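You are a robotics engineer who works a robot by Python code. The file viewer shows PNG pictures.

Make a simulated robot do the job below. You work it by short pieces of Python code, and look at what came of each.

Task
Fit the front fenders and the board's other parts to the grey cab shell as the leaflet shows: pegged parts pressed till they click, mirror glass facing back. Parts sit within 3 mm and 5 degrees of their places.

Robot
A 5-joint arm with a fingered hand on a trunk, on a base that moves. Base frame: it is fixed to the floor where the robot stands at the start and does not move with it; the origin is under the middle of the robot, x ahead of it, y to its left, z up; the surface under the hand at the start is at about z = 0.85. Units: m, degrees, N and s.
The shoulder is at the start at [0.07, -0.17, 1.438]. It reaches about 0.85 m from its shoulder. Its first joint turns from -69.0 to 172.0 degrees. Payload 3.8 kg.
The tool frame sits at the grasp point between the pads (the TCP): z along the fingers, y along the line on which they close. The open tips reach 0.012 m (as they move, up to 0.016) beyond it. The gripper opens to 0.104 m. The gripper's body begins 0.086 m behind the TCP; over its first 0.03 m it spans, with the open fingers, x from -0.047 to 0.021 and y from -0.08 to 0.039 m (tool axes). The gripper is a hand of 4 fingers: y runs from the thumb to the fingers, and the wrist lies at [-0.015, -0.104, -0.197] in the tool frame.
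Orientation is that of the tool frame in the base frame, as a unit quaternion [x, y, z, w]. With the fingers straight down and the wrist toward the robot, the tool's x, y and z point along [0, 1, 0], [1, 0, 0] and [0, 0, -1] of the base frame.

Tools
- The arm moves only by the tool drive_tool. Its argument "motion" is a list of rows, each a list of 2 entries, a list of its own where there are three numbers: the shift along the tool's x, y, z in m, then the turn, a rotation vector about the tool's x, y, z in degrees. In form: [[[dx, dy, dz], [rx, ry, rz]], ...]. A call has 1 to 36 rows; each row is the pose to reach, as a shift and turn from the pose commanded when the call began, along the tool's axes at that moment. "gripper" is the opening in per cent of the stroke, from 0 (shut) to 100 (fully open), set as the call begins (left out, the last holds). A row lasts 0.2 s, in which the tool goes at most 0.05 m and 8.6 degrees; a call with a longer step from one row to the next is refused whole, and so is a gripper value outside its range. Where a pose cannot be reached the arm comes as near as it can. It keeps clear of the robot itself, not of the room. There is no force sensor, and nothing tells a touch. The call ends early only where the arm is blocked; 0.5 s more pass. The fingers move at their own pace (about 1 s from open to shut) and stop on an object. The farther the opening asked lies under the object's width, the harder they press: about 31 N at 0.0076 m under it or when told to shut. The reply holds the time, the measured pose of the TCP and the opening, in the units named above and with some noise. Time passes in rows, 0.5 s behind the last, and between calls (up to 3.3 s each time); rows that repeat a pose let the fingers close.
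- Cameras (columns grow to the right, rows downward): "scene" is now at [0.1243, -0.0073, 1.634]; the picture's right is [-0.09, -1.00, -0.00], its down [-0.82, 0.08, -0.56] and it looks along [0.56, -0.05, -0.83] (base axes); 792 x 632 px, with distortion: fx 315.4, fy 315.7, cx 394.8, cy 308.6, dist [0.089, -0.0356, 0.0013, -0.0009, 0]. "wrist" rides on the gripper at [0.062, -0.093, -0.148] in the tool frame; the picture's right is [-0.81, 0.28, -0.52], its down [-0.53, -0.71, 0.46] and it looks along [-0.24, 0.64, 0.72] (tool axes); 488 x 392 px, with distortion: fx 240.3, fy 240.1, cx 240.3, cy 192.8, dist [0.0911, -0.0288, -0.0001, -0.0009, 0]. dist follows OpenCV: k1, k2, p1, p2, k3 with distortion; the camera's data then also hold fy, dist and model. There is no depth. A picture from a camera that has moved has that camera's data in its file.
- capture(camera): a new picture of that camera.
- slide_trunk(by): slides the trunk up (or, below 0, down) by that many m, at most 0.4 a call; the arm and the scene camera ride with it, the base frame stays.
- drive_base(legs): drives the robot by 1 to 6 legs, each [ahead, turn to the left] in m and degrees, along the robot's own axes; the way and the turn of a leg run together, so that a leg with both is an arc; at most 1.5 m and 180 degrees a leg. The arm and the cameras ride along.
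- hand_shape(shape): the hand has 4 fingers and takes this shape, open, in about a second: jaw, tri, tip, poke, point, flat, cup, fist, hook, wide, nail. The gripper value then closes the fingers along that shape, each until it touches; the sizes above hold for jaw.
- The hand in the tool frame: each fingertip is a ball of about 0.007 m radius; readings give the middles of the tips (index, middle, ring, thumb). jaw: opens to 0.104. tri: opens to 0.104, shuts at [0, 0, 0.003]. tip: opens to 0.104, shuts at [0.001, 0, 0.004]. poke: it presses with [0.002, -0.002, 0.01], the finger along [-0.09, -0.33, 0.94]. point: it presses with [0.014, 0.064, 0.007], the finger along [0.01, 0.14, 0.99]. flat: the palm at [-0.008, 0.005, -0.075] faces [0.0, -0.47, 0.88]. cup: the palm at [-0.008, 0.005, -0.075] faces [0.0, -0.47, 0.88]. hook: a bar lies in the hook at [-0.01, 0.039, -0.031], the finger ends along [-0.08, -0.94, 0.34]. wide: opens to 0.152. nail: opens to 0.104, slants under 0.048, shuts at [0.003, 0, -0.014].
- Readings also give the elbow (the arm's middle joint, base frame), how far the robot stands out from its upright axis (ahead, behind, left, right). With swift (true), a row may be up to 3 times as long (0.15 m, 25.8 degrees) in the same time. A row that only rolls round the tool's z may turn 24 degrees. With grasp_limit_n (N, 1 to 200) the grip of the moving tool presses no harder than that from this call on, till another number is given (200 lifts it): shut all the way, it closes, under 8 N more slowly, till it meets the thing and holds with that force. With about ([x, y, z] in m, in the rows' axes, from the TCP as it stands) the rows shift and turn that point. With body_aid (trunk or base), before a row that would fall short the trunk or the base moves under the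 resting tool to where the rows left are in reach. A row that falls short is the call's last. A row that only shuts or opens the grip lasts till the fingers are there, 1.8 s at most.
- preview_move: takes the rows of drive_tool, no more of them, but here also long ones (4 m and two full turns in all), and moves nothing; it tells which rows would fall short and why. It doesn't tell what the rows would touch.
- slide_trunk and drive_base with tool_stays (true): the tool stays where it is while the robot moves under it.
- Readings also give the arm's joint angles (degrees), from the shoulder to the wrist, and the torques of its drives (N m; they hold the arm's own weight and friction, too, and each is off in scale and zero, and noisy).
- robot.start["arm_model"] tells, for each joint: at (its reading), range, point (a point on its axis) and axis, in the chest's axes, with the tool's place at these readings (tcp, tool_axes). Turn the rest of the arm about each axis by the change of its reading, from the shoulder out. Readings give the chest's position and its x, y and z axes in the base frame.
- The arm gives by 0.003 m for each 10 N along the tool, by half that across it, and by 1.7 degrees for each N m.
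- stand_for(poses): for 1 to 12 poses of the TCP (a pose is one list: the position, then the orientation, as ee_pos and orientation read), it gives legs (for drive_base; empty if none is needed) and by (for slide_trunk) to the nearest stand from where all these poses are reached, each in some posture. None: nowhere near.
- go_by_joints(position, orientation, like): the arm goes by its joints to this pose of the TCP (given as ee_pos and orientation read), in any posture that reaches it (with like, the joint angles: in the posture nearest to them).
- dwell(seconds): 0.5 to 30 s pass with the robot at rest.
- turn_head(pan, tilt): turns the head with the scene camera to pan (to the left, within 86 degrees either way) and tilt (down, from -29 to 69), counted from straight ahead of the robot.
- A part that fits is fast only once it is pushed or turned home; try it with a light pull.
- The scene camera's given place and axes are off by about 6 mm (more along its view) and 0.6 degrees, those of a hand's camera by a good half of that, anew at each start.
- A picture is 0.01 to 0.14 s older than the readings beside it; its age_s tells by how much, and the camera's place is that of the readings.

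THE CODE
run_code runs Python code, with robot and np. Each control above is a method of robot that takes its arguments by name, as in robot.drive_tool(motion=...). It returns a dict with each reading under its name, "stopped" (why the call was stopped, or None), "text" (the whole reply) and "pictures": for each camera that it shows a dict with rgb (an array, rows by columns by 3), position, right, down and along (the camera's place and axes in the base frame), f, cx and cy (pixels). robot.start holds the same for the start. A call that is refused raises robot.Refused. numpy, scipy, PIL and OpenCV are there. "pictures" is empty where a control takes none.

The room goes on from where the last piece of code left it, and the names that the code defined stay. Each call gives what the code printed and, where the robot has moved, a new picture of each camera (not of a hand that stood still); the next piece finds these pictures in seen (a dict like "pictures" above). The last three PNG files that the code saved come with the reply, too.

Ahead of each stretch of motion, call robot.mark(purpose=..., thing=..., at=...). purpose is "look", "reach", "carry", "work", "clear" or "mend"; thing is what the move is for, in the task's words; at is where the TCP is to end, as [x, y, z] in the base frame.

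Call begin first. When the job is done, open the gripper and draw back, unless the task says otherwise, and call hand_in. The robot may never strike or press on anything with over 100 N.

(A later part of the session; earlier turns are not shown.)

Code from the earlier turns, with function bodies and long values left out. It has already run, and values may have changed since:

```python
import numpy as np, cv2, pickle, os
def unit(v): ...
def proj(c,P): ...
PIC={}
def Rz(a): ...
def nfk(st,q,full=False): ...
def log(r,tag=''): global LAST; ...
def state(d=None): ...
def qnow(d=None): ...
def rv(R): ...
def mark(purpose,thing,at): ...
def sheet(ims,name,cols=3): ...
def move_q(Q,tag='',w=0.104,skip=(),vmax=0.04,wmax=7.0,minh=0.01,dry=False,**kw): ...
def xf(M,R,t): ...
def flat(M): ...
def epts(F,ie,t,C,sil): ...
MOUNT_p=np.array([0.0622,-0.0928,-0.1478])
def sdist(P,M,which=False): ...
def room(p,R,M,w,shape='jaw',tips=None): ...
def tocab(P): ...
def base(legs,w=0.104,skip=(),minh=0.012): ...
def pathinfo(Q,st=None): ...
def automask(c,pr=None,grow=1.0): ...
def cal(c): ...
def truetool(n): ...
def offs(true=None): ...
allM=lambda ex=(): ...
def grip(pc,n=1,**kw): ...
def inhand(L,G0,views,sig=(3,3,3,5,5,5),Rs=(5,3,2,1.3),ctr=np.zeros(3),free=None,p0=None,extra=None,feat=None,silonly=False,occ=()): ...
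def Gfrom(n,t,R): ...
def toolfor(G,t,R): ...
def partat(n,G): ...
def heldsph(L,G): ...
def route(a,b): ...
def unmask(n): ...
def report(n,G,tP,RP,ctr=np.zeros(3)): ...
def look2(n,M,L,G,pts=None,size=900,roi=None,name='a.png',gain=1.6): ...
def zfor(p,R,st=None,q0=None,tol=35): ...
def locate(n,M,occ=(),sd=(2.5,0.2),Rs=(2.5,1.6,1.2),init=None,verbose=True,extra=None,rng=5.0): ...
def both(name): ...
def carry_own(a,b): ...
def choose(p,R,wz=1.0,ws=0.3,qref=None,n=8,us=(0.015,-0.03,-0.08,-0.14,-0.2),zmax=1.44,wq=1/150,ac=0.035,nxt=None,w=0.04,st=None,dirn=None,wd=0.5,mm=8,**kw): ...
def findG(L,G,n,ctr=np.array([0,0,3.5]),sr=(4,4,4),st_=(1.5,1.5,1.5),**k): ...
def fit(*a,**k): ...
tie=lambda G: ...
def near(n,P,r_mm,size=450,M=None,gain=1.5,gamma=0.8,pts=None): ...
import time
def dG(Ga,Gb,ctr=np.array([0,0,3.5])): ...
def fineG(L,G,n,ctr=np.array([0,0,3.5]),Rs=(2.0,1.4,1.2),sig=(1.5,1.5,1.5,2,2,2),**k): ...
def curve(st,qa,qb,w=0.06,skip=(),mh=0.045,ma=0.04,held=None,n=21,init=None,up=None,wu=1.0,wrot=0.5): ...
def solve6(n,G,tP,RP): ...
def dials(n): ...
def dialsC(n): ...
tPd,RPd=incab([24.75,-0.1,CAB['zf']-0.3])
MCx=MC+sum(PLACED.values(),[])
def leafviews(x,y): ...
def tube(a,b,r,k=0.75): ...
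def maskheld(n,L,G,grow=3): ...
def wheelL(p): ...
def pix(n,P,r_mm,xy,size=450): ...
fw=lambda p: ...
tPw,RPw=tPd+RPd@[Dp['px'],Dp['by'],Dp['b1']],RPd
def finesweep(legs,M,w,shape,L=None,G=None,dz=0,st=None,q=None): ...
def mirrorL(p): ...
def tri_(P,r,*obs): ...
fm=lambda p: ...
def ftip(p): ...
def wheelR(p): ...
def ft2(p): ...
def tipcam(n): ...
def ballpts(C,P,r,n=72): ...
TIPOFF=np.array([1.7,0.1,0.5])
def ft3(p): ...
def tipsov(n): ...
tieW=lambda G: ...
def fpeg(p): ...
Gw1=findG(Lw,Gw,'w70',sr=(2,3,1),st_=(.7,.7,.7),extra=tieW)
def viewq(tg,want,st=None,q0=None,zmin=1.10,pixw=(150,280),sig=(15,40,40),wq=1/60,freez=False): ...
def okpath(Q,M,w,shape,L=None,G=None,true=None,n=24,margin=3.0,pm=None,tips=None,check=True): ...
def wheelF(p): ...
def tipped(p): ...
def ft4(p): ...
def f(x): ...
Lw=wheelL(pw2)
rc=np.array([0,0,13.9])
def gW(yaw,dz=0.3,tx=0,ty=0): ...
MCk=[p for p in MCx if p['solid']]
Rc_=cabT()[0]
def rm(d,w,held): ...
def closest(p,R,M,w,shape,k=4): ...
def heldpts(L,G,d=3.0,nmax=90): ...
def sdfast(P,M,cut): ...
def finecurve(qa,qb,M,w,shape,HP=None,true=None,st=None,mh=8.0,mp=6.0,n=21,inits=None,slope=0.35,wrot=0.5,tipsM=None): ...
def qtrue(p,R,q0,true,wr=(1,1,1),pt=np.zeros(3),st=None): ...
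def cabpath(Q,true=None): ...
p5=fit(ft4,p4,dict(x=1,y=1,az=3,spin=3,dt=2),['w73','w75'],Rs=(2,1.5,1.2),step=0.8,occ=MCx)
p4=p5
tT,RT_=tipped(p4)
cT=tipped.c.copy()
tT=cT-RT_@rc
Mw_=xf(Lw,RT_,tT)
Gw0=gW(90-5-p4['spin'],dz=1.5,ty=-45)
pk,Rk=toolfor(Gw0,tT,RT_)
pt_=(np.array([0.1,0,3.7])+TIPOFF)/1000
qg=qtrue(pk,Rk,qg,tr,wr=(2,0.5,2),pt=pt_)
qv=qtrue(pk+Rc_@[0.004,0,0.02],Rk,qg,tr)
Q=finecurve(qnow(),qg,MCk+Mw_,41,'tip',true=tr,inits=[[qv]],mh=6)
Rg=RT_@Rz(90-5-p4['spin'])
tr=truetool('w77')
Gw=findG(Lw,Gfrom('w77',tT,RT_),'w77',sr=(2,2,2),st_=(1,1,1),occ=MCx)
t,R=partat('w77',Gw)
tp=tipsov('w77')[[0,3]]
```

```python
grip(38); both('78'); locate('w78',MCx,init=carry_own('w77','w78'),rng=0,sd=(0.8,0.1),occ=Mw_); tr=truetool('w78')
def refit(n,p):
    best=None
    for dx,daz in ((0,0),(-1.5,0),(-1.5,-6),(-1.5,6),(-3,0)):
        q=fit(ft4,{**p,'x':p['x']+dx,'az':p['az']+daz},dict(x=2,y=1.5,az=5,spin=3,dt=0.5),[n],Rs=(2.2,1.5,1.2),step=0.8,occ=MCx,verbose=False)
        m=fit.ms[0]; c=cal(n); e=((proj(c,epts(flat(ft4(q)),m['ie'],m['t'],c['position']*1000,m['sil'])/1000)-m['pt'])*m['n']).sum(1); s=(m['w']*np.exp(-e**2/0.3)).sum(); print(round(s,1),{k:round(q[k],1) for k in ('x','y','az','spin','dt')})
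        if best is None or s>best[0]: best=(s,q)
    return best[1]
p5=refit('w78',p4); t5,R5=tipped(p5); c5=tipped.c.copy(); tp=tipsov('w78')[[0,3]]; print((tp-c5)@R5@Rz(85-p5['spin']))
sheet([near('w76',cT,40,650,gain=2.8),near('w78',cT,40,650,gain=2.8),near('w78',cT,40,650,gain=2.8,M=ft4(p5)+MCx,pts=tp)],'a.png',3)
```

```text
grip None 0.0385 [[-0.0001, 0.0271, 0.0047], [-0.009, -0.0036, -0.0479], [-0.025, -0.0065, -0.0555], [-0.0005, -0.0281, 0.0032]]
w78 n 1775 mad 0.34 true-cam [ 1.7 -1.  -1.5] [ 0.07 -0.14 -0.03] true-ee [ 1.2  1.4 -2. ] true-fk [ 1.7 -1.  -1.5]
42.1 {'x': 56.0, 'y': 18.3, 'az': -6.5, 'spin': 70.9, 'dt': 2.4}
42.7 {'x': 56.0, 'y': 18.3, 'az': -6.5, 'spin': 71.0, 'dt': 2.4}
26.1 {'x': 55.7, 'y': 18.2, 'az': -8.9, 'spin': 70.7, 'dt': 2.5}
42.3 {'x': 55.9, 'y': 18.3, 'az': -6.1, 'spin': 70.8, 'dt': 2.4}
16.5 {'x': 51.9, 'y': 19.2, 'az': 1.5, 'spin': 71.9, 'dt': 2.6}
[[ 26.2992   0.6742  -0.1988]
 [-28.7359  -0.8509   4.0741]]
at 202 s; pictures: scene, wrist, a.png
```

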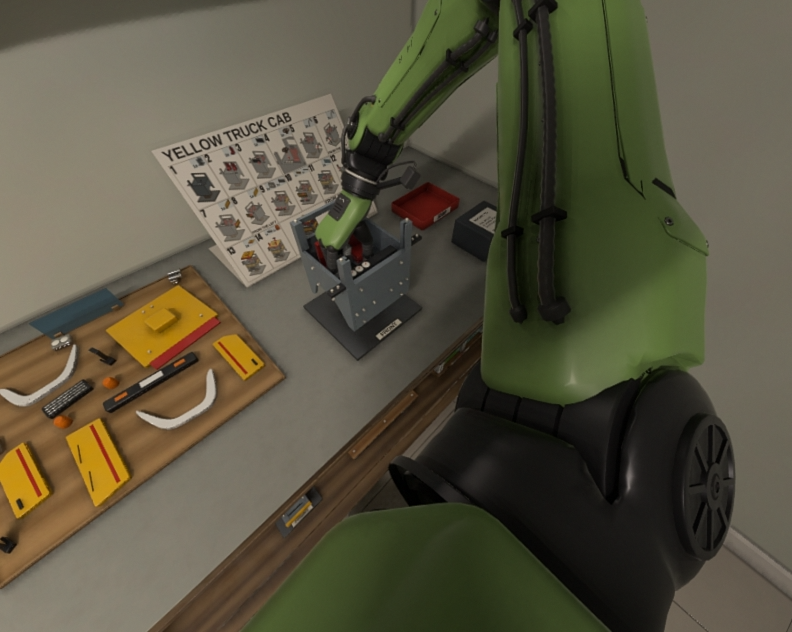

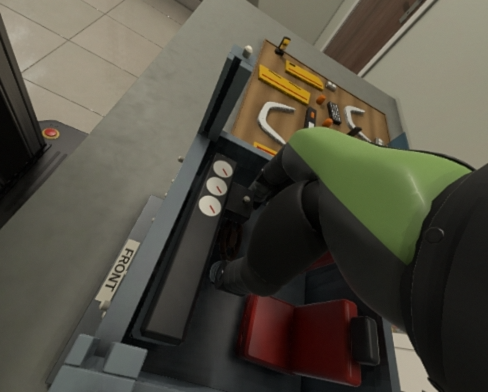

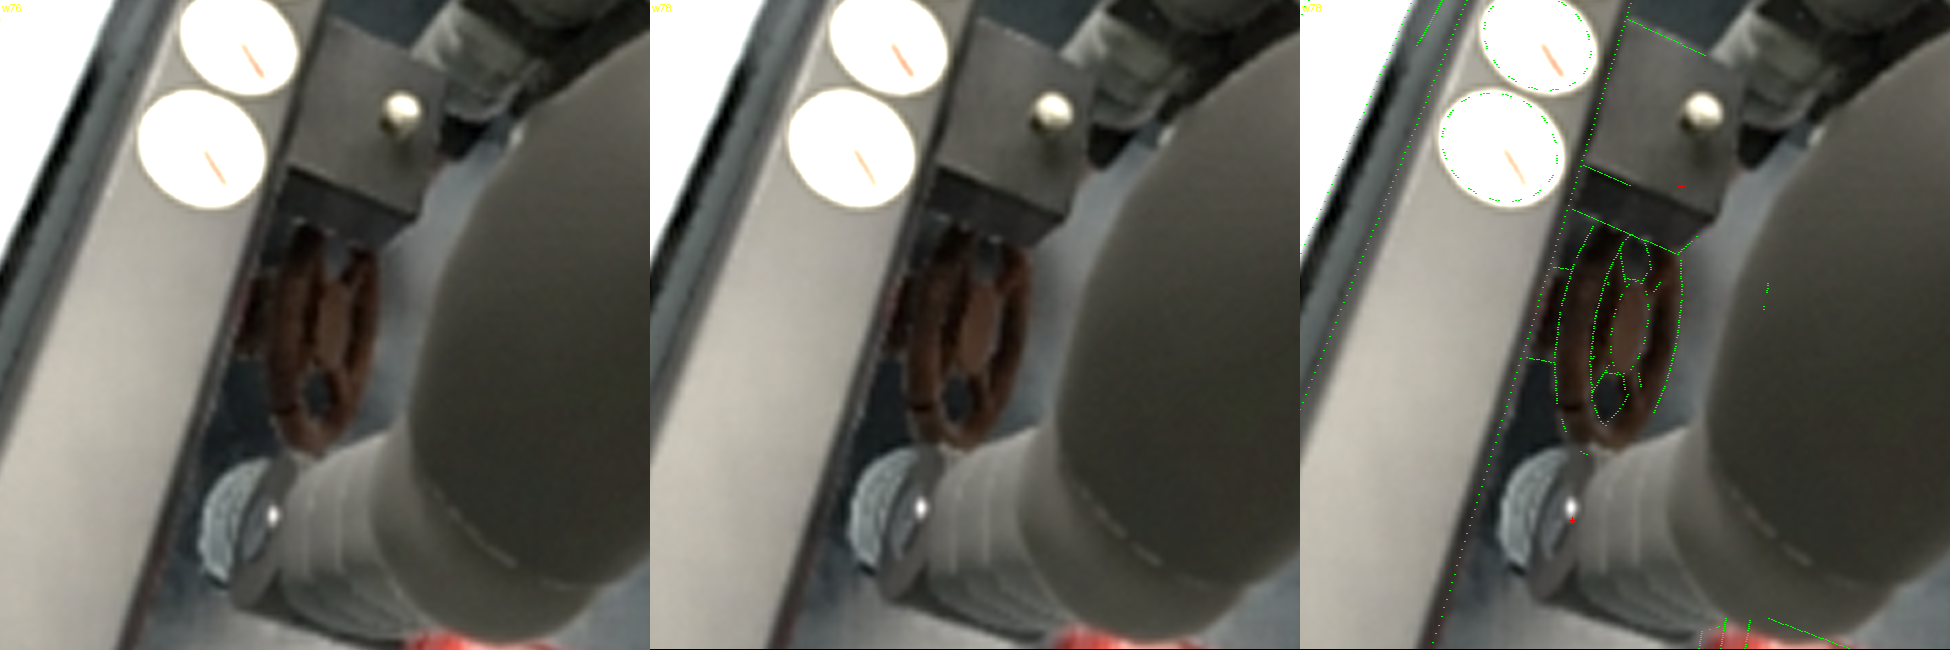

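```python
p4=p5; tT,RT_=tipped(p4); cT=tipped.c.copy(); tT=cT-RT_@rc; Mw_=xf(Lw,RT_,tT); Rg=RT_@Rz(85-p4['spin'])
Gw0=gW(85-p4['spin'],dz=0.3,ty=-44,tx=0); Gw0=(Gw0[0],Gw0[1]); pk,Rk=toolfor(Gw0,tT,RT_)
qg=qtrue(pk,Rk,qnow(),tr,wr=(2,0.15,2),pt=pt_); print(qtrue.err); okpath([qg],MCk+Mw_,38,'tip',true=tr,margin=0.8,n=5)
move_q([0.5*(qnow()+qg),qg],'recentre',w=0.04,skip=('cab',),vmax=0.002); both('79'); locate('w79',MCx+Mw_,init=carry_own('w78','w79'),rng=2); tr=truetool('w79')
p5=refit('w79',p4); t5,R5=tipped(p5); c5=tipped.c.copy(); tp=tipsov('w79')[[0,3]]; print((tp-c5)@R5@Rz(85-p5['spin']))
sheet([near('w79',cT,40,650,gain=2.8),near('w79',cT,40,650,gain=2.8,M=ft4(p5)+MCx,pts=tp)],'a.png',3)
```

```text
[-0.0027  0.4542 -0.0013]
room {'index': (0.9, 0.0), 'middle': (7.0, 0.0), 'ring': (4.6, 1.0), 'thumb': (2.0, 1.0), 'palm': (5.7, 1.0)} qm 9.2
1 rows {'hand': 0.126, 'at': 0.99, 'arm': 0.056, 'self': 0.245, 'qm': 9.2} every row is in reach
t 202.7 stop None | st [ 0.0192 -0.2764  1.3658  1.2275] q [-43.8 136.9  94.7  49.5  75.9] 
  tcp [ 0.4791 -0.5752  0.9918] y [ 0.1792  0.9814 -0.0683] z [-0.1345 -0.0444 -0.9899] w 0.0388 tip
w79 n 1736 mad 0.35 true-cam [ 1.6 -1.1 -1.3] [ 0.2  -0.12  0.01] true-ee [ 0.3 -0.2 -1.7] true-fk [ 1.6 -1.1 -1.3]
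36.5 {'x': 56.1, 'y': 18.3, 'az': -7.2, 'spin': 70.3, 'dt': 2.7}
28.9 {'x': 55.8, 'y': 18.6, 'az': -9.0, 'spin': 70.6, 'dt': 2.3}
26.9 {'x': 55.4, 'y': 18.2, 'az': -13.1, 'spin': 70.5, 'dt': 2.0}
35.6 {'x': 56.1, 'y': 18.3, 'az': -6.7, 'spin': 70.5, 'dt': 2.5}
17.9 {'x': 51.6, 'y': 18.9, 'az': -3.9, 'spin': 71.2, 'dt': 2.6}
[[ 26.7516  -0.698   -0.749 ]
 [-28.4408  -0.4269   1.0335]]
at 203 s; pictures: scene, wrist, a.png
```

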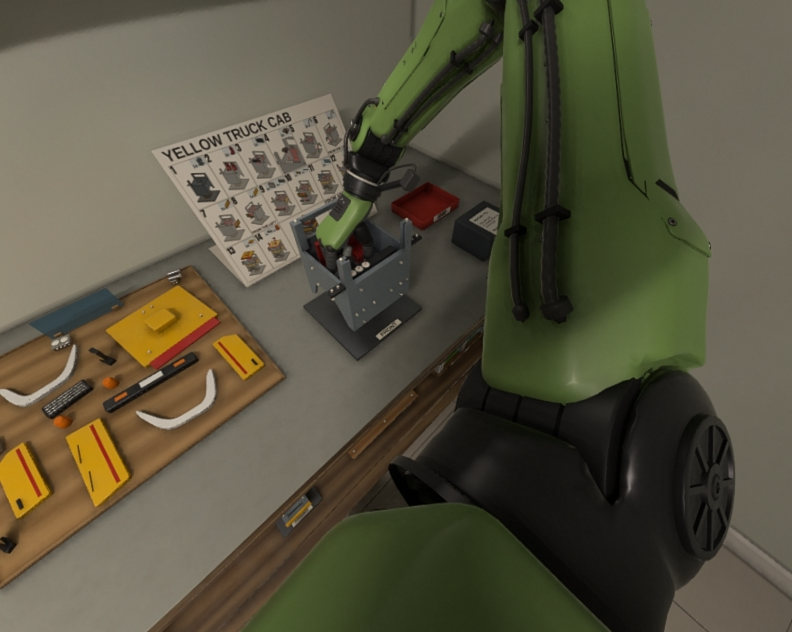

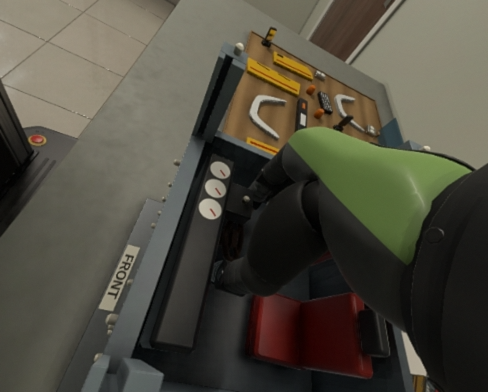

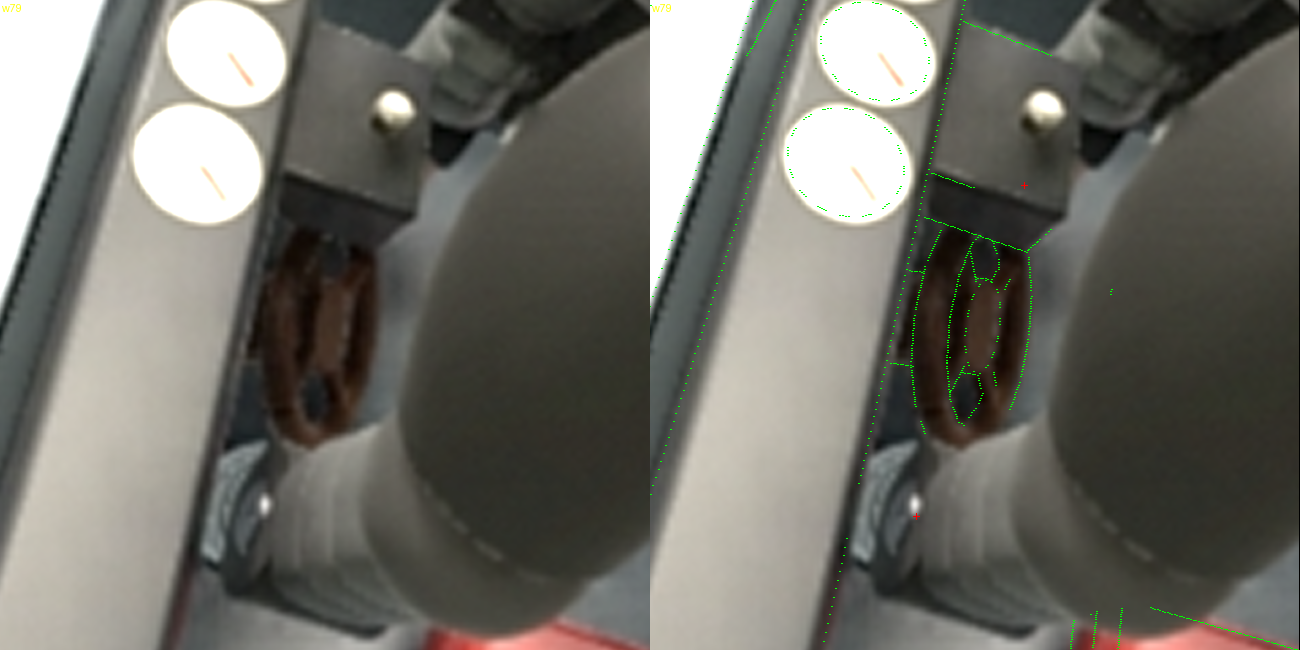

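```python
grip(0,grasp_limit_n=4); both('80'); locate('w80',MCx,init=carry_own('w79','w80'),rng=0,sd=(0.8,0.1),occ=Mw_); tr=truetool('w80')
Gw=findG(Lw,Gfrom('w80',tT,RT_),'w80',sr=(2,2,2),st_=(1,1,1),occ=MCx); t,R=partat('w80',Gw); tp=tipsov('w80')[[0,3]]; print((tp-t-R@rc)@R@Rz(85-p4['spin']))
sheet([near('w79',cT,40,650,gain=2.8),near('w80',cT,40,650,gain=2.8),near('w80',cT,40,650,gain=2.8,M=xf(Lw,R,t)+MCx,pts=tp)],'a.png',3)
HP=heldpts(Lw,Gw); Mnf=[q for q in MCk if abs(q['z'][1]-972.32)>0.1]
qo=qtrue(tr[0]+Rc_@[0.004,-0.03,0.075],tr[1],qnow(),tr); v1=qtrue(tr[0]+Rc_@[0.004,-0.012,0.003],tr[1],qnow(),tr); v2=qtrue(tr[0]+Rc_@[0.004,-0.027,0.016],tr[1],qnow(),tr); v3=qtrue(tr[0]+Rc_@[0.003,-0.032,0.045],tr[1],qnow(),tr)
t0=time.time(); Q=finecurve(qnow(),qo,MCk,30,'tip',HP=HP,true=tr,inits=[[v1,v2,v3]],mh=6,mp=6,slope=0.25); print(time.time()-t0); okpath(Q,MCk,30,'tip',Lw,Gw,true=tr,check=False); okpath(Q,Mnf,30,'tip',Lw,Gw,true=tr,check=False); cabpath(Q,tr)
st,q0,dp,dR=offs(tr)
for q in Q[::2]:
    p,R=nfk(st,q); p=(p+dp)*1000; R=dR@R; r=room(p,R,MCk,30,'tip'); print({k:v for k,v in r.items() if v<8},sdist(p+HP@R.T,MCk).min().round(1),rv(R@tr[1].T).round(0))
```

```text
grip None 0.0303 [[-0.0002, 0.0209, 0.0039], [-0.0075, -0.0038, -0.0521], [-0.0254, -0.0068, -0.06], [-0.0007, -0.0241, 0.0024]]
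w80 n 1688 mad 0.37 true-cam [ 1.1 -1.1 -1.9] [ 0.17 -0.07  0.03] true-ee [ 0.2 -0.1 -1.7] true-fk [ 1.1 -1.1 -1.9]
tx=0.08(0.64) ty=0.13(1.00) tz=0.21(1.56) rx=0.85(2.05) ry=-0.82(0.93) rz=-0.34(2.15)
   w80:n56/0.42
   change in hand: at ctr [-1.   0.3  0.1] deg [-2.1 -2.4 -0.5]
[[ 20.4707  -0.207   -0.7083]
 [-24.4514   1.807    1.6251]]
36.3035192489624
room {'index': (1.0, 0.04), 'middle': (7.6, 0.0), 'ring': (3.6, 0.04), 'thumb': (7.5, 0.3), 'palm': (5.7, 0.0), 'wrist': (21.9, 0.3), 'part': (-1.5, 0.0)} qm 10.1
room {'index': (1.0, 0.04), 'middle': (7.6, 0.0), 'ring': (3.6, 0.04), 'thumb': (7.5, 0.3), 'palm': (5.7, 0.0), 'wrist': (21.9, 0.3), 'part': (4.6, 0.13)} qm 10.1
[[61.0, 9.0, 993.0], [64.0, -2.0, 998.0], [63.0, -7.0, 1003.0], [62.0, -9.0, 1011.0], [64.0, -9.0, 1019.0], [66.0, -11.0, 1026.0], [67.0, -12.0, 1034.0], [65.0, -12.0, 1043.0], [63.0, -11.0, 1052.0], [63.0, -11.0, 1061.0]]
{'index': 2.2, 'ring': 4.5} 2.0 [ 4. -4. -3.]
{'index': 6.3, 'ring': 6.1, 'thumb': 7.7} 5.7 [10. -9. -8.]
{'index': 6.9, 'ring': 7.7, 'thumb': 7.9} 6.1 [11. -8. -8.]
{'index': 6.0, 'ring': 7.2} 10.1 [ 9. -4. -6.]
{'index': 6.7, 'ring': 7.4} 12.5 [ 7. -2. -4.]
{} 16.1 [ 6. -2. -3.]
{} 16.7 [ 7. -2. -3.]
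{} 16.4 [ 6. -0. -1.]
{} 20.0 [6. 2. 0.]
{} 25.4 [5. 3. 1.]
at 204 s; pictures: scene, wrist, a.png
```

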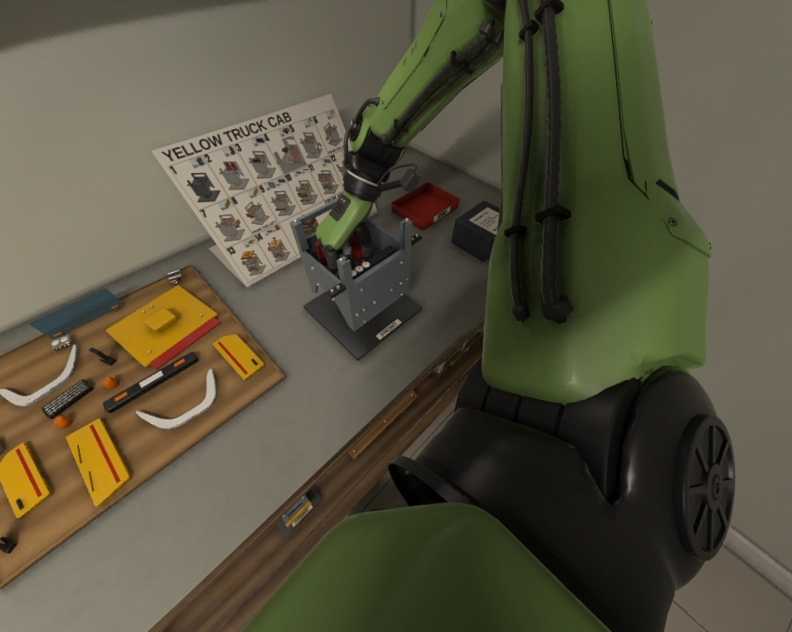

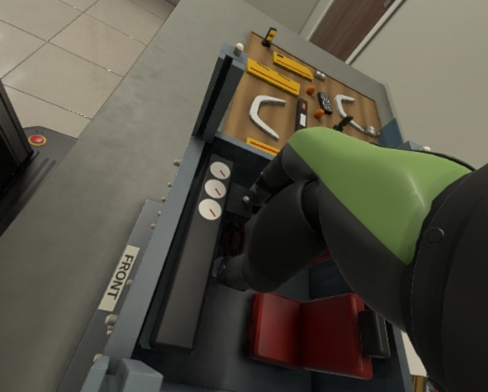

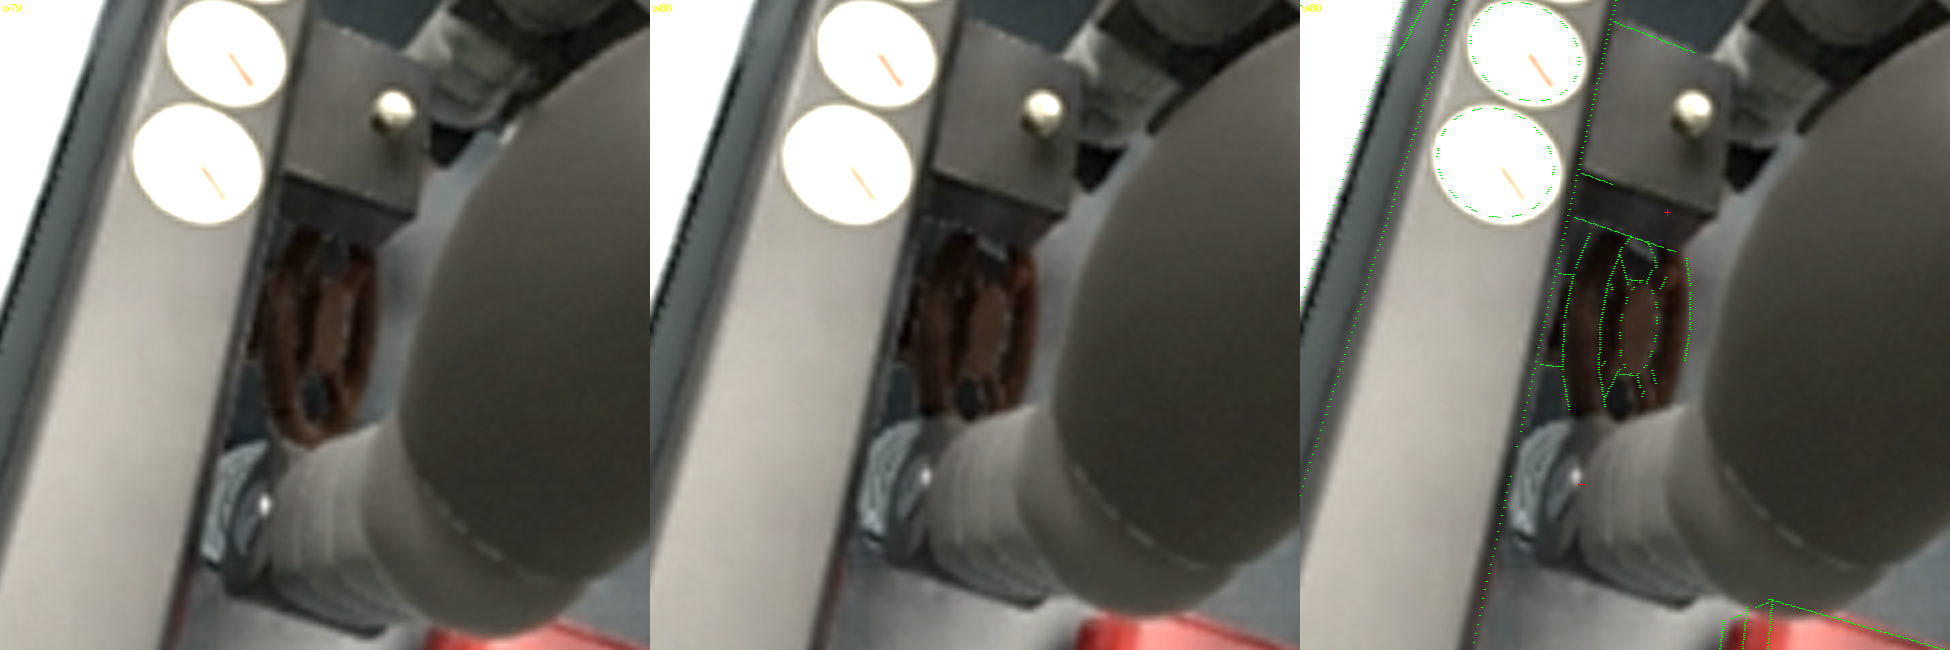

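```python
v0=qtrue(tr[0]+Rc_@[0.001,-0.0015,0.0028],tr[1],qnow(),tr); Q2=[v0]+[q+(v0-qnow())*max(0,0.7-0.25*i) for i,q in enumerate(Q)]
okpath(Q2,Mnf,30,'tip',Lw,Gw,true=tr,margin=0.8,pm=3)
move_q(Q2,'out',w=0.03,skip=('cab',),vmax=0.008,wmax=3.5); both('81'); print(LAST['fingertips'])
Gw1=findG(Lw,Gw,'w81',sr=(2,3,2),st_=(1,1,1)); maskheld('w81',Lw,Gw1); locate('w81',MCx,init=carry_own('w80','w81')); unmask('w81'); t,R=partat('w81',Gw1); tp=tipsov('w81')[[0,3]]; print((tp-t-R@rc)@R@Rz(85-p4['spin']))
sheet([near('w81',t+R@rc,36,650,gain=2.4),near('w81',t+R@rc,36,650,gain=2.4,M=xf(Lw,R,t)+MCx,pts=tp)],'a.png',3)
```

```text
room {'index': (1.7, 0.04), 'middle': (7.6, 0.0), 'ring': (3.1, 0.09), 'thumb': (7.5, 0.35), 'palm': (5.7, 0.0), 'wrist': (22.6, 0.3), 'part': (2.2, 0.09)} qm 10.1
Traceback (most recent call last):
  File "code177", line 2, in <module>
    okpath(Q2,Mnf,30,'tip',Lw,Gw,true=tr,margin=0.8,pm=3)
    ~~~~~~^^^^^^^^^^^^^^^^^^^^^^^^^^^^^^^^^^^^^^^^^^^^^^^
AssertionError: ['part']
at 204 s; pictures: none, as the robot has not moved
```

```python
v0=qtrue(tr[0]+Rc_@[0.001,-0.002,0.002],tr[1],qnow(),tr); Q2=[v0]+[q+(v0-qnow())*max(0,0.35-0.2*i) for i,q in enumerate(Q)]
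okpath(Q2,Mnf,30,'tip',Lw,Gw,true=tr,margin=0.8,pm=3)
move_q(Q2,'out',w=0.03,skip=('cab',),vmax=0.008,wmax=3.5); both('81'); print(LAST['fingertips'])
Gw1=findG(Lw,Gw,'w81',sr=(2,3,2),st_=(1,1,1)); maskheld('w81',Lw,Gw1); locate('w81',MCx,init=carry_own('w80','w81')); unmask('w81'); t,R=partat('w81',Gw1); tp=tipsov('w81')[[0,3]]; print((tp-t-R@rc)@R@Rz(85-p4['spin']))
sheet([near('w81',t+R@rc,36,650,gain=2.4),near('w81',t+R@rc,36,650,gain=2.4,M=xf(Lw,R,t)+MCx,pts=tp)],'a.png',3)
```

```text
room {'index': (1.2, 0.04), 'middle': (7.6, 0.0), 'ring': (3.3, 0.04), 'thumb': (7.5, 0.35), 'palm': (5.7, 0.0), 'wrist': (22.1, 0.3), 'part': (3.8, 0.09)} qm 10.1
16 rows {'hand': 0.127, 'at': 0.0, 'arm': 0.047, 'self': 0.246, 'qm': 10.1} every row is in reach
t 207.5 stop None | st [ 0.0194 -0.2762  1.3658  1.2275] q [-38.8 134.9  83.4  69.7  78.6] 
  tcp [ 0.4831 -0.6043  1.0673] y [0.1572 0.9874 0.0167] z [-0.1895  0.0467 -0.9808] w 0.0301 tip
[[-0.0002, 0.0209, 0.0039], [-0.0086, -0.0033, -0.0551], [-0.0245, -0.0047, -0.0625], [-0.0007, -0.0241, 0.0024]]
tx=0.27(0.44) ty=-0.19(0.66) tz=0.20(1.11) rx=-0.51(1.26) ry=2.22(0.52) rz=1.01(1.25)
   w81:n88/0.33
   change in hand: at ctr [-0.3 -0.3 -0.3] deg [0.6 0.2 1. ]
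w81 n 1994 mad 0.40 true-cam [ 1.7 -1.1 -1.7] [ 0.06 -0.1   0.09] true-ee [ 0.5 -0.6 -2.4] true-fk [ 1.7 -1.1 -1.7]
[[ 20.7129   0.2387  -1.1715]
 [-24.2343   1.3474   1.2826]]
at 208 s; pictures: scene, wrist, a.png
```

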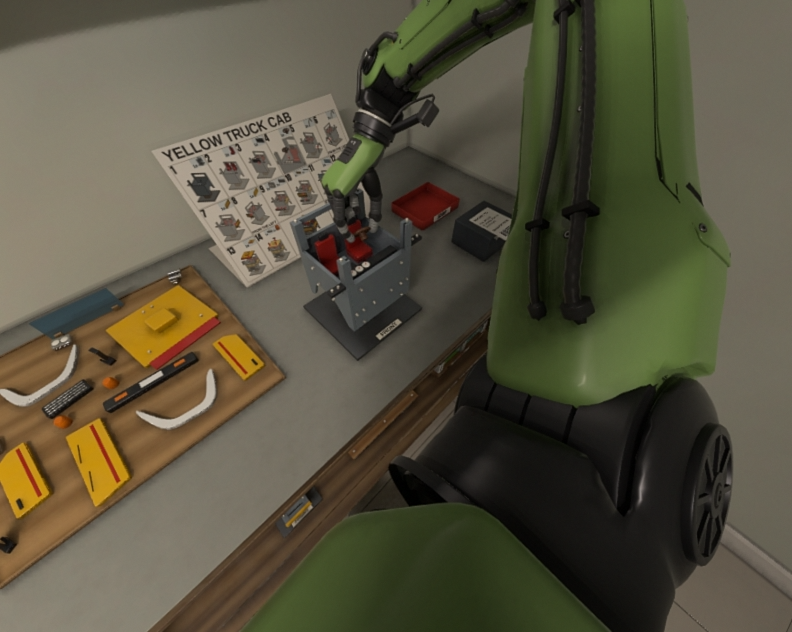

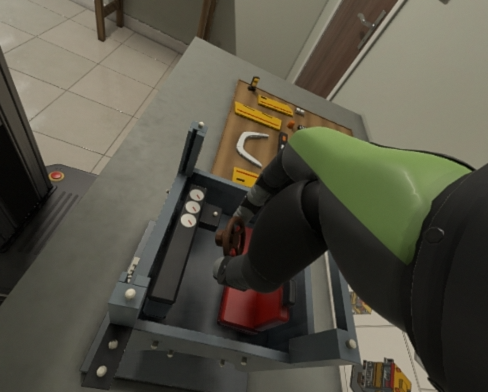

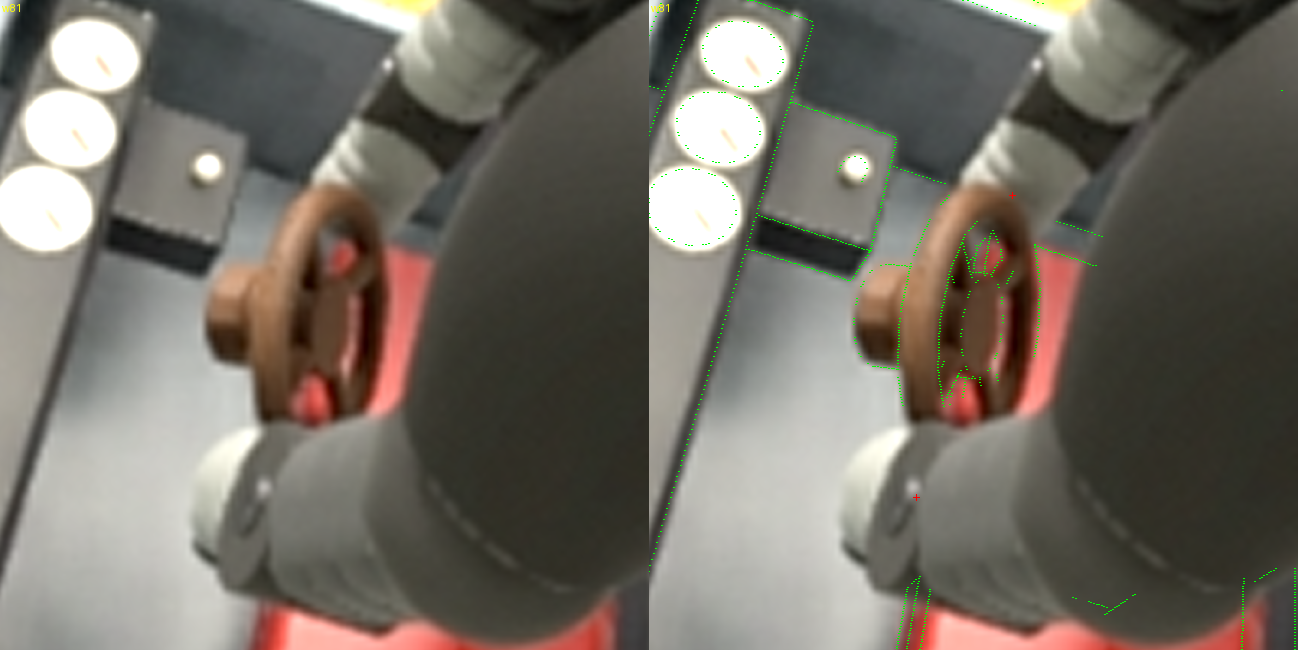

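```python
Gw=Gw1; t,R=partat('w81',Gw); Mh=xf(Lw,R,t); locate('s81',MCx,occ=Mh,sd=(1.2,0.05),rng=0,verbose=False); print(PIC['s81']['own'].round(2))
near('s81',t+R@rc,36,650,gain=2.2,M=Mh).save('a.png')
for k in (180,270):
    RPw=RPd@Rz(k); pP,RP=toolfor(Gw,tPw,RPw); print(k,RP[:,1].round(2),RP[:,2].round(2),room(pP*1000,RP,MCk,30,'tip',LAST['fingertips']))
    C=choose(pP,RP,ws=0.25,zmax=1.38,n=8,us=(0.015,-0.03,-0.08,-0.14))
```

```text
[-0.63  0.93 -0.48  0.02  0.06 -0.  ]
180 [-0.98 -0.22 -0.02] [-0.13  0.65 -0.75] {'index': -2.4, 'middle': 23.9, 'ring': 30.4, 'thumb': 15.7, 'palm': 19.2, 'wrist': 29.1, 'cam': 26.0}
  u -0.080 v -0.44 h  25 z 1.241 q [-57. 138.  69.  96. -29.] sens [-1.5 -1.1  0.4] arm 0.064 cost 2.41 [[0.0, 57.39], [-0.19, 0.0], [0.0, -33.75]]
  u -0.140 v -0.52 h  40 z 1.229 q [-56. 128.  58. 102. -23.] sens [-2.3 -1.2  0.6] arm 0.064 cost 2.47 [[0.0, 55.46], [-0.29, 0.0], [0.0, -16.82]]
  u -0.080 v -0.48 h  30 z 1.269 q [-57. 135.  73.  90. -28.] sens [-1.6 -1.3  0.6] arm 0.064 cost 2.50 [[0.0, 62.64], [-0.23, 0.0], [0.0, -34.0]]
  u -0.080 v -0.52 h  32 z 1.225 q [-49. 135.  77.  90. -21.] sens [-1.4 -1.5  0.3] arm 0.064 cost 2.55 [[0.0, 66.45], [-0.26, 0.0], [0.0, -35.32]]
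  u -0.080 v -0.56 h  38 z 1.076 q [-29. 133.  76. 103.  -3.] sens [-1.  -1.5 -0.5] arm 0.064 cost 2.55 [[0.0, 69.33], [-0.3, 0.0], [0.0, -33.2]]
  u -0.140 v -0.56 h  42 z 1.198 q [-50. 128.  61. 101. -17.] sens [-2.1 -1.4  0.4] arm 0.064 cost 2.56 [[0.0, 59.31], [-0.33, 0.0], [0.0, -18.18]]
  u -0.080 v -0.60 h  42 z 1.051 q [-24. 131.  76. 103.   4.] sens [-1.  -1.6 -0.7] arm 0.064 cost 2.57 [[0.0, 71.57], [-0.34, 0.0], [0.0, -30.44]]
  u -0.080 v -0.52 h  32 z 1.109 q [-36. 136.  75. 102. -11.] sens [-1.1 -1.4 -0.3] arm 0.064 cost 2.57 [[0.0, 66.45], [-0.26, 0.0], [0.0, -35.32]]
270 [ 0.22 -0.98 -0.02] [-0.65 -0.13 -0.75] {'index': 8.2, 'middle': 26.7, 'ring': 40.7, 'thumb': 4.0, 'palm': 4.4, 'wrist': 35.3, 'cam': 70.2}
  u 0.015 v 0.04 h  15 z 1.369 q [  21.   57.   57. -105.   43.] sens [-3.7  0.6  0.7] arm 0.072 cost 4.27 [[0.0, 89.43], [0.32, 0.0], [0.0, -75.8]]
  u -0.030 v 0.04 h  22 z 1.367 q [ 26.  60.  41. -96.  42.] sens [-5.6  2.   1.1] arm 0.072 cost 4.83 [[0.0, 97.51], [0.32, 0.0], [0.0, -76.38]]
  u -0.080 v 0.00 h  30 z 1.343 q [ 29.  64.  34. -97.  42.] sens [-8.3  3.1  1.3] arm 0.072 cost 5.50 [[0.0, -71.57], [-0.29, 0.0], [0.0, 100.21]]
  u 0.015 v 0.12 h  20 z 1.339 q [ 29.  65.  32. -87.  35.] sens [-8.3  5.3  1.6] arm 0.072 cost 5.70 [[0.0, 89.27], [0.4, 0.0], [0.0, -70.64]]
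  u 0.015 v 0.12 h  20 z 1.194 q [  36.   75.   45. -102.   24.] sens [-9.8  5.3 -1.9] arm 0.072 cost 6.03 [[0.0, 89.27], [0.4, 0.0], [0.0, -70.64]]
  u -0.030 v 0.08 h  25 z 1.312 q [ 31.  67.  32. -92.  35.] sens [-9.7  5.4  1.1] arm 0.072 cost 6.06 [[0.0, 96.53], [0.36, 0.0], [0.0, -72.9]]
  u -0.030 v 0.08 h  25 z 1.219 q [  35.   74.   41. -102.   28.] sens [-10.5   5.1  -1.3] arm 0.072 cost 6.17 [[0.0, 96.53], [0.36, 0.0], [0.0, -72.9]]
  u -0.140 v -0.08 h  40 z 1.320 q [  33.   67.   28. -100.   44.] sens [-13.4   4.3   1.6] arm 0.072 cost 6.52 [[0.0, -52.27], [-0.25, 0.0], [0.0, 90.91]]
at 208 s; pictures: a.png
```

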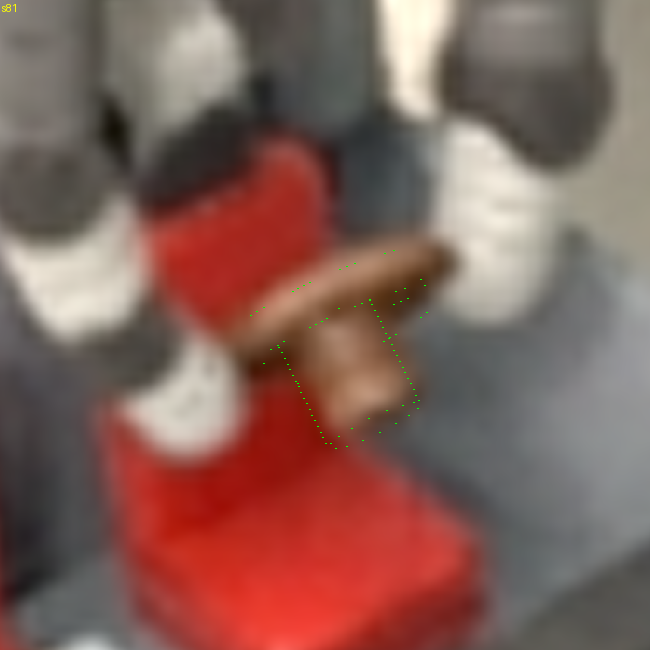

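```python
RPw=RPd@Rz(180); pP,RP=toolfor(Gw,tPw,RPw); C=choose(pP,RP,ws=0.25,zmax=1.38,n=1,us=(0.015,-0.03,-0.08,-0.14)); S0_=C[0]; hs_=heldsph(Lw,Gw)
mark('carry','steering wheel',pP); r=log(robot.slide_trunk(by=float(S0_[3]+0.095-state()[3])),'trunk'); print(r['stopped'],state())
legs=route(state(),S0_[:3])[0]; assert finesweep(legs,MCx,30,'tip',Lw,Gw)>15; base(legs,w=0.03)
zz=zfor(pP,RP,q0=S0_[4:9]); print(zz,state())
Q=curve(state(),qnow(),zz[1],0.03,held=hs_,mh=0.03)[3::4]; pathinfo(Q); okpath(Q,MCk,30,'tip',Lw,Gw,margin=15)
move_q(Q,'turn wheel',w=0.03,wmax=6,vmax=0.025,minh=0.005)
both('82'); print(LAST['fingertips']); Gw1=findG(Lw,Gw,'w82',sr=(2,3,2),st_=(1,1,1)); maskheld('w82',Lw,Gw1); locate('w82',MCx); unmask('w82'); report('w82',Gw1,tPw,RPw)
look2('w82',MCx,Lw,Gw1,roi=(0,60,330,392),size=1000);
```

```text
u -0.080 v -0.44 h  25 z 1.241 q [-57. 138.  69.  96. -29.] sens [-1.5 -1.1  0.4] arm 0.064 cost 2.41 [[0.0, 57.39], [-0.19, 0.0], [0.0, -33.75]]
None [ 0.0205 -0.2793  1.3658  1.3357]
fine sweep {}
{'hand': 0.068, 'arm': 0.055, 'umax': 0.021, 'end': array([-0.08  , -0.44  , 25.    ,  1.3357])}
base None [-0.0773 -0.4388 25.7549  1.3361]
(np.float64(1.2703300930347121), array([-60.2155, 137.248 ,  68.7259,  93.4484, -31.4109]), np.float64(-0.6679456709298255)) [-0.0773 -0.4388 25.7549  1.3361]
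path len 0.078 direct 0.075 via [ 0.48 -0.56  1.17] [ 0.48 -0.56  1.16] [ 0.48 -0.56  1.15]
room {} qm 5.8
18 rows {'hand': -0.004, 'at': 0.99, 'arm': 0.128, 'self': 0.248, 'qm': 5.8} every row is in reach
Traceback (most recent call last):
  File "code180", line 6, in <module>
    move_q(Q,'turn wheel',w=0.03,wmax=6,vmax=0.025,minh=0.005)
    ~~~~~~^^^^^^^^^^^^^^^^^^^^^^^^^^^^^^^^^^^^^^^^^^^^^^^^^^^^
AssertionError
at 215 s; pictures: scene, wrist
```

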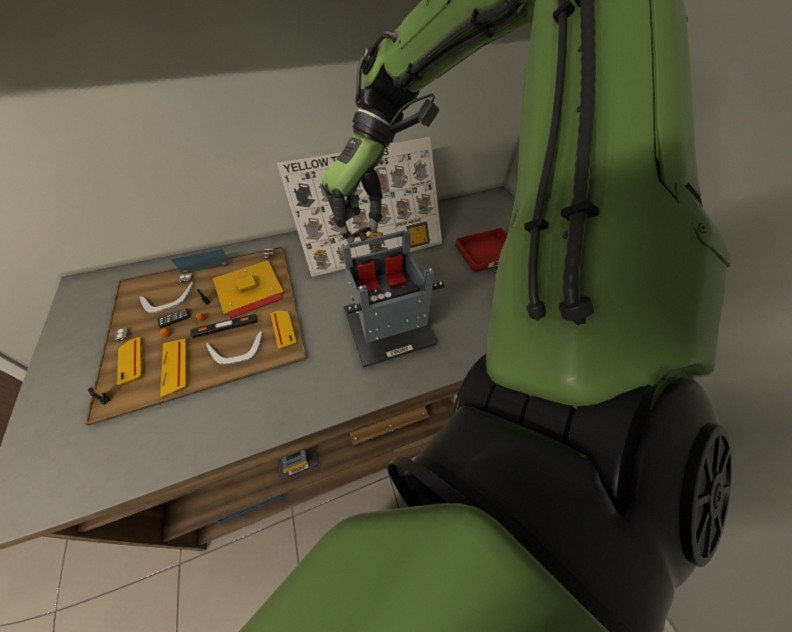

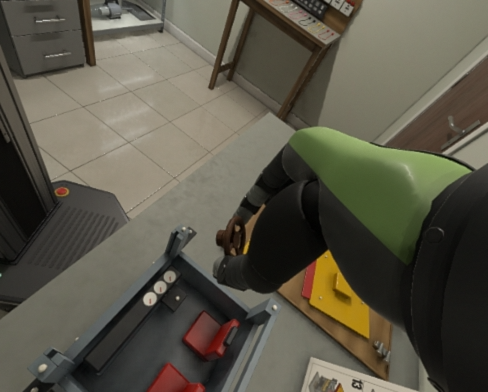

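```python
move_q(Q,'turn wheel',w=0.03,wmax=6,vmax=0.025,skip=('cab',))
both('82'); print(LAST['fingertips']); Gw1=findG(Lw,Gw,'w82',sr=(2,3,2),st_=(1,1,1)); maskheld('w82',Lw,Gw1); locate('w82',MCx); unmask('w82'); report('w82',Gw1,tPw,RPw)
t,R=partat('w82',Gw1); Mh=xf(Lw,R,t); locate('s82',MCx+allM(('cab','wheel')),occ=Mh,sd=(1.5,0.2),rng=0,verbose=False); locate('s82',MCx,occ=Mh,sd=(1.,0.02),rng=0,verbose=False,init=PIC['s82']['own']); print(PIC['s82']['own'].round(2))
sheet([look2('w82',MCx,Lw,Gw1,roi=(0,60,330,392),size=800,name=None),near('s82',t+[0,0,-10],60,800,gain=2,M=Mh+MCx)],'a.png',2)
```

```text
18 rows {'hand': 0.19, 'at': 0.0, 'arm': 0.128, 'self': 0.248, 'qm': 5.8} every row is in reach
t 219.2 stop None | st [-0.0772 -0.4395 25.7995  1.3352] q [-60.3 137.4  68.6  93.6 -31.3] 
  tcp [ 0.4694 -0.5622  1.1005] y [-0.9747 -0.223  -0.0166] z [-0.1346  0.644  -0.7531] w 0.0289 tip
[[-0.0001, 0.0227, 0.0044], [-0.0081, -0.0041, -0.0543], [-0.0249, -0.0064, -0.0626], [0.0002, -0.0238, 0.0029]]
tx=-0.41(0.42) ty=0.06(0.64) tz=1.79(1.07) rx=2.54(1.27) ry=-5.05(0.44) rz=0.38(1.04)
   w82:n97/0.36
   change in hand: at ctr [-0.5  0.8  1. ] deg [3.2 1.7 1.2]
w82 n 2441 mad 0.43 true-cam [-0.6  1.4 -0.7] [ 0.24  0.15 -0.05] true-ee [-0.1  0.4 -0.3] true-fk [-0.6  1.4 -0.7]
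w82 part off its place (part axes): mm [ 0.95 -1.78 64.  ] deg [ 1.17  1.57 -2.92]
[-0.21  0.44  0.03  0.   -0.    0.  ]
at 219 s; pictures: scene, wrist, a.png
```

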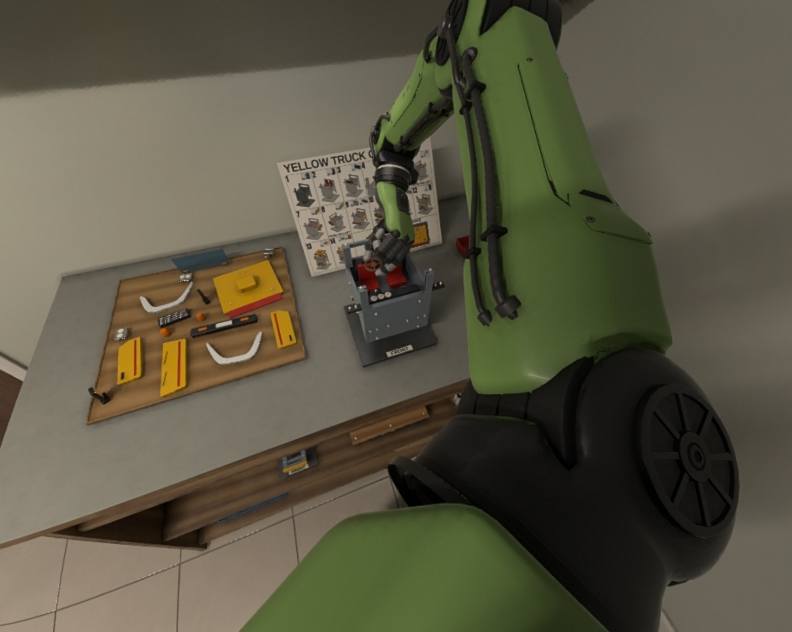

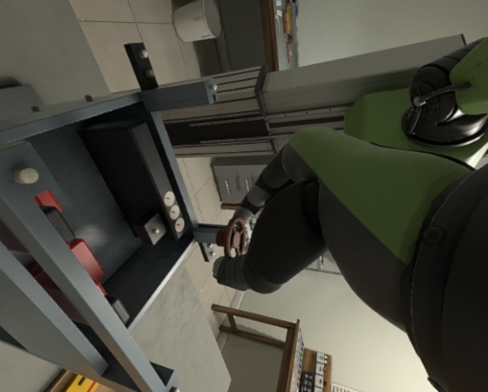

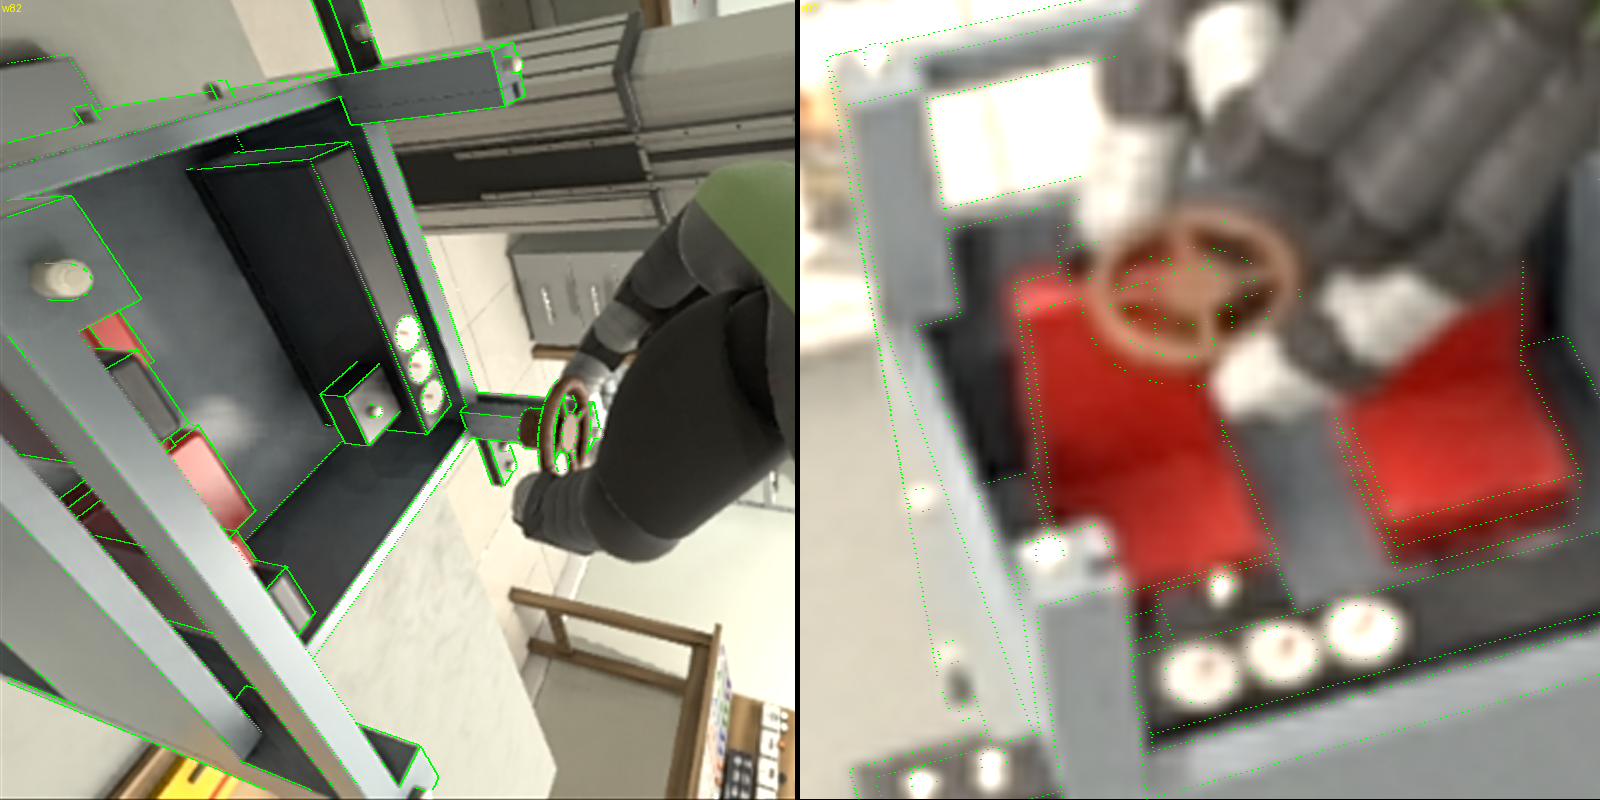

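```python
def twoview(L,G,ns,ctr=np.array([0,0,3.5]),sig=(3,3,3,3,3,3),Rs=(2.2,1.6,1.2),grow=-2.0,**k):
    for n in ns:
        if n[0]=='s': automask(PIC[n],truetool('w'+n[1:]),grow=grow)
        else: unmask(n)
    G2=inhand(L,G,ns,ctr=ctr,Rs=Rs,sig=sig,**k); dG(G,G2,ctr); return G2
def slide_los(G,d): return G[0]+d*unit(np.array([0,0,3.5])-MOUNT_p*1000),G[1]
PIC['s82']['mask'][:]=False
G2=inhand(Lw,slide_los(Gw1,-3),['w82','s82'],ctr=np.array([0,0,3.5]),Rs=(2,1.5,1.2),sig=(3,3,3,3,3,3)); dG(Gw1,G2); report('w82',G2,tPw,RPw)
PIC['s81']['mask'][:]=False
G3=inhand(Lw,G2,['w81','s81'],ctr=np.array([0,0,3.5]),Rs=(2,1.5,1.2),sig=(3,3,3,3,3,3)); dG(G2,G3)
tp=np.array(LAST['fingertips'])[[0,3]]*1000+TIPOFF; print((tp-G2[0]-G2[1]@rc)@G2[1]@Rz(85-p4['spin']))
ims=[]
for n in ('w82','s82','w81','s81'): t,R=partat('w'+n[1:],G2); ims.append(near(n,t+R@[0,0,9],26,480,gain=2,M=xf(Lw,R,t)))
sheet(ims,'a.png',4)
```

```text
tx=-0.33(0.11) ty=0.39(0.16) tz=0.50(0.21) rx=-0.30(1.02) ry=-0.39(0.38) rz=-0.26(0.96)
   w82:n97/0.40 s82:n56/0.48
   change in hand: at ctr [ 0.7 -1.1 -1.9] deg [-0.3 -0.4 -0.3]
w82 part off its place (part axes): mm [-0.48 -0.41 65.  ] deg [ 0.82  1.42 -2.52]
tx=0.62(0.16) ty=-0.93(0.21) tz=-1.24(0.32) rx=-1.14(1.30) ry=-0.63(0.51) rz=0.59(1.26)
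   w81:n94/0.42 s81:n45/0.64
   change in hand: at ctr [ 0.6 -0.9 -1.2] deg [-1.1 -0.6  0.6]
[[ 22.8765   0.2239  -1.6573]
 [-23.6409  -0.1837  -0.9135]]
at 219 s; pictures: a.png
```

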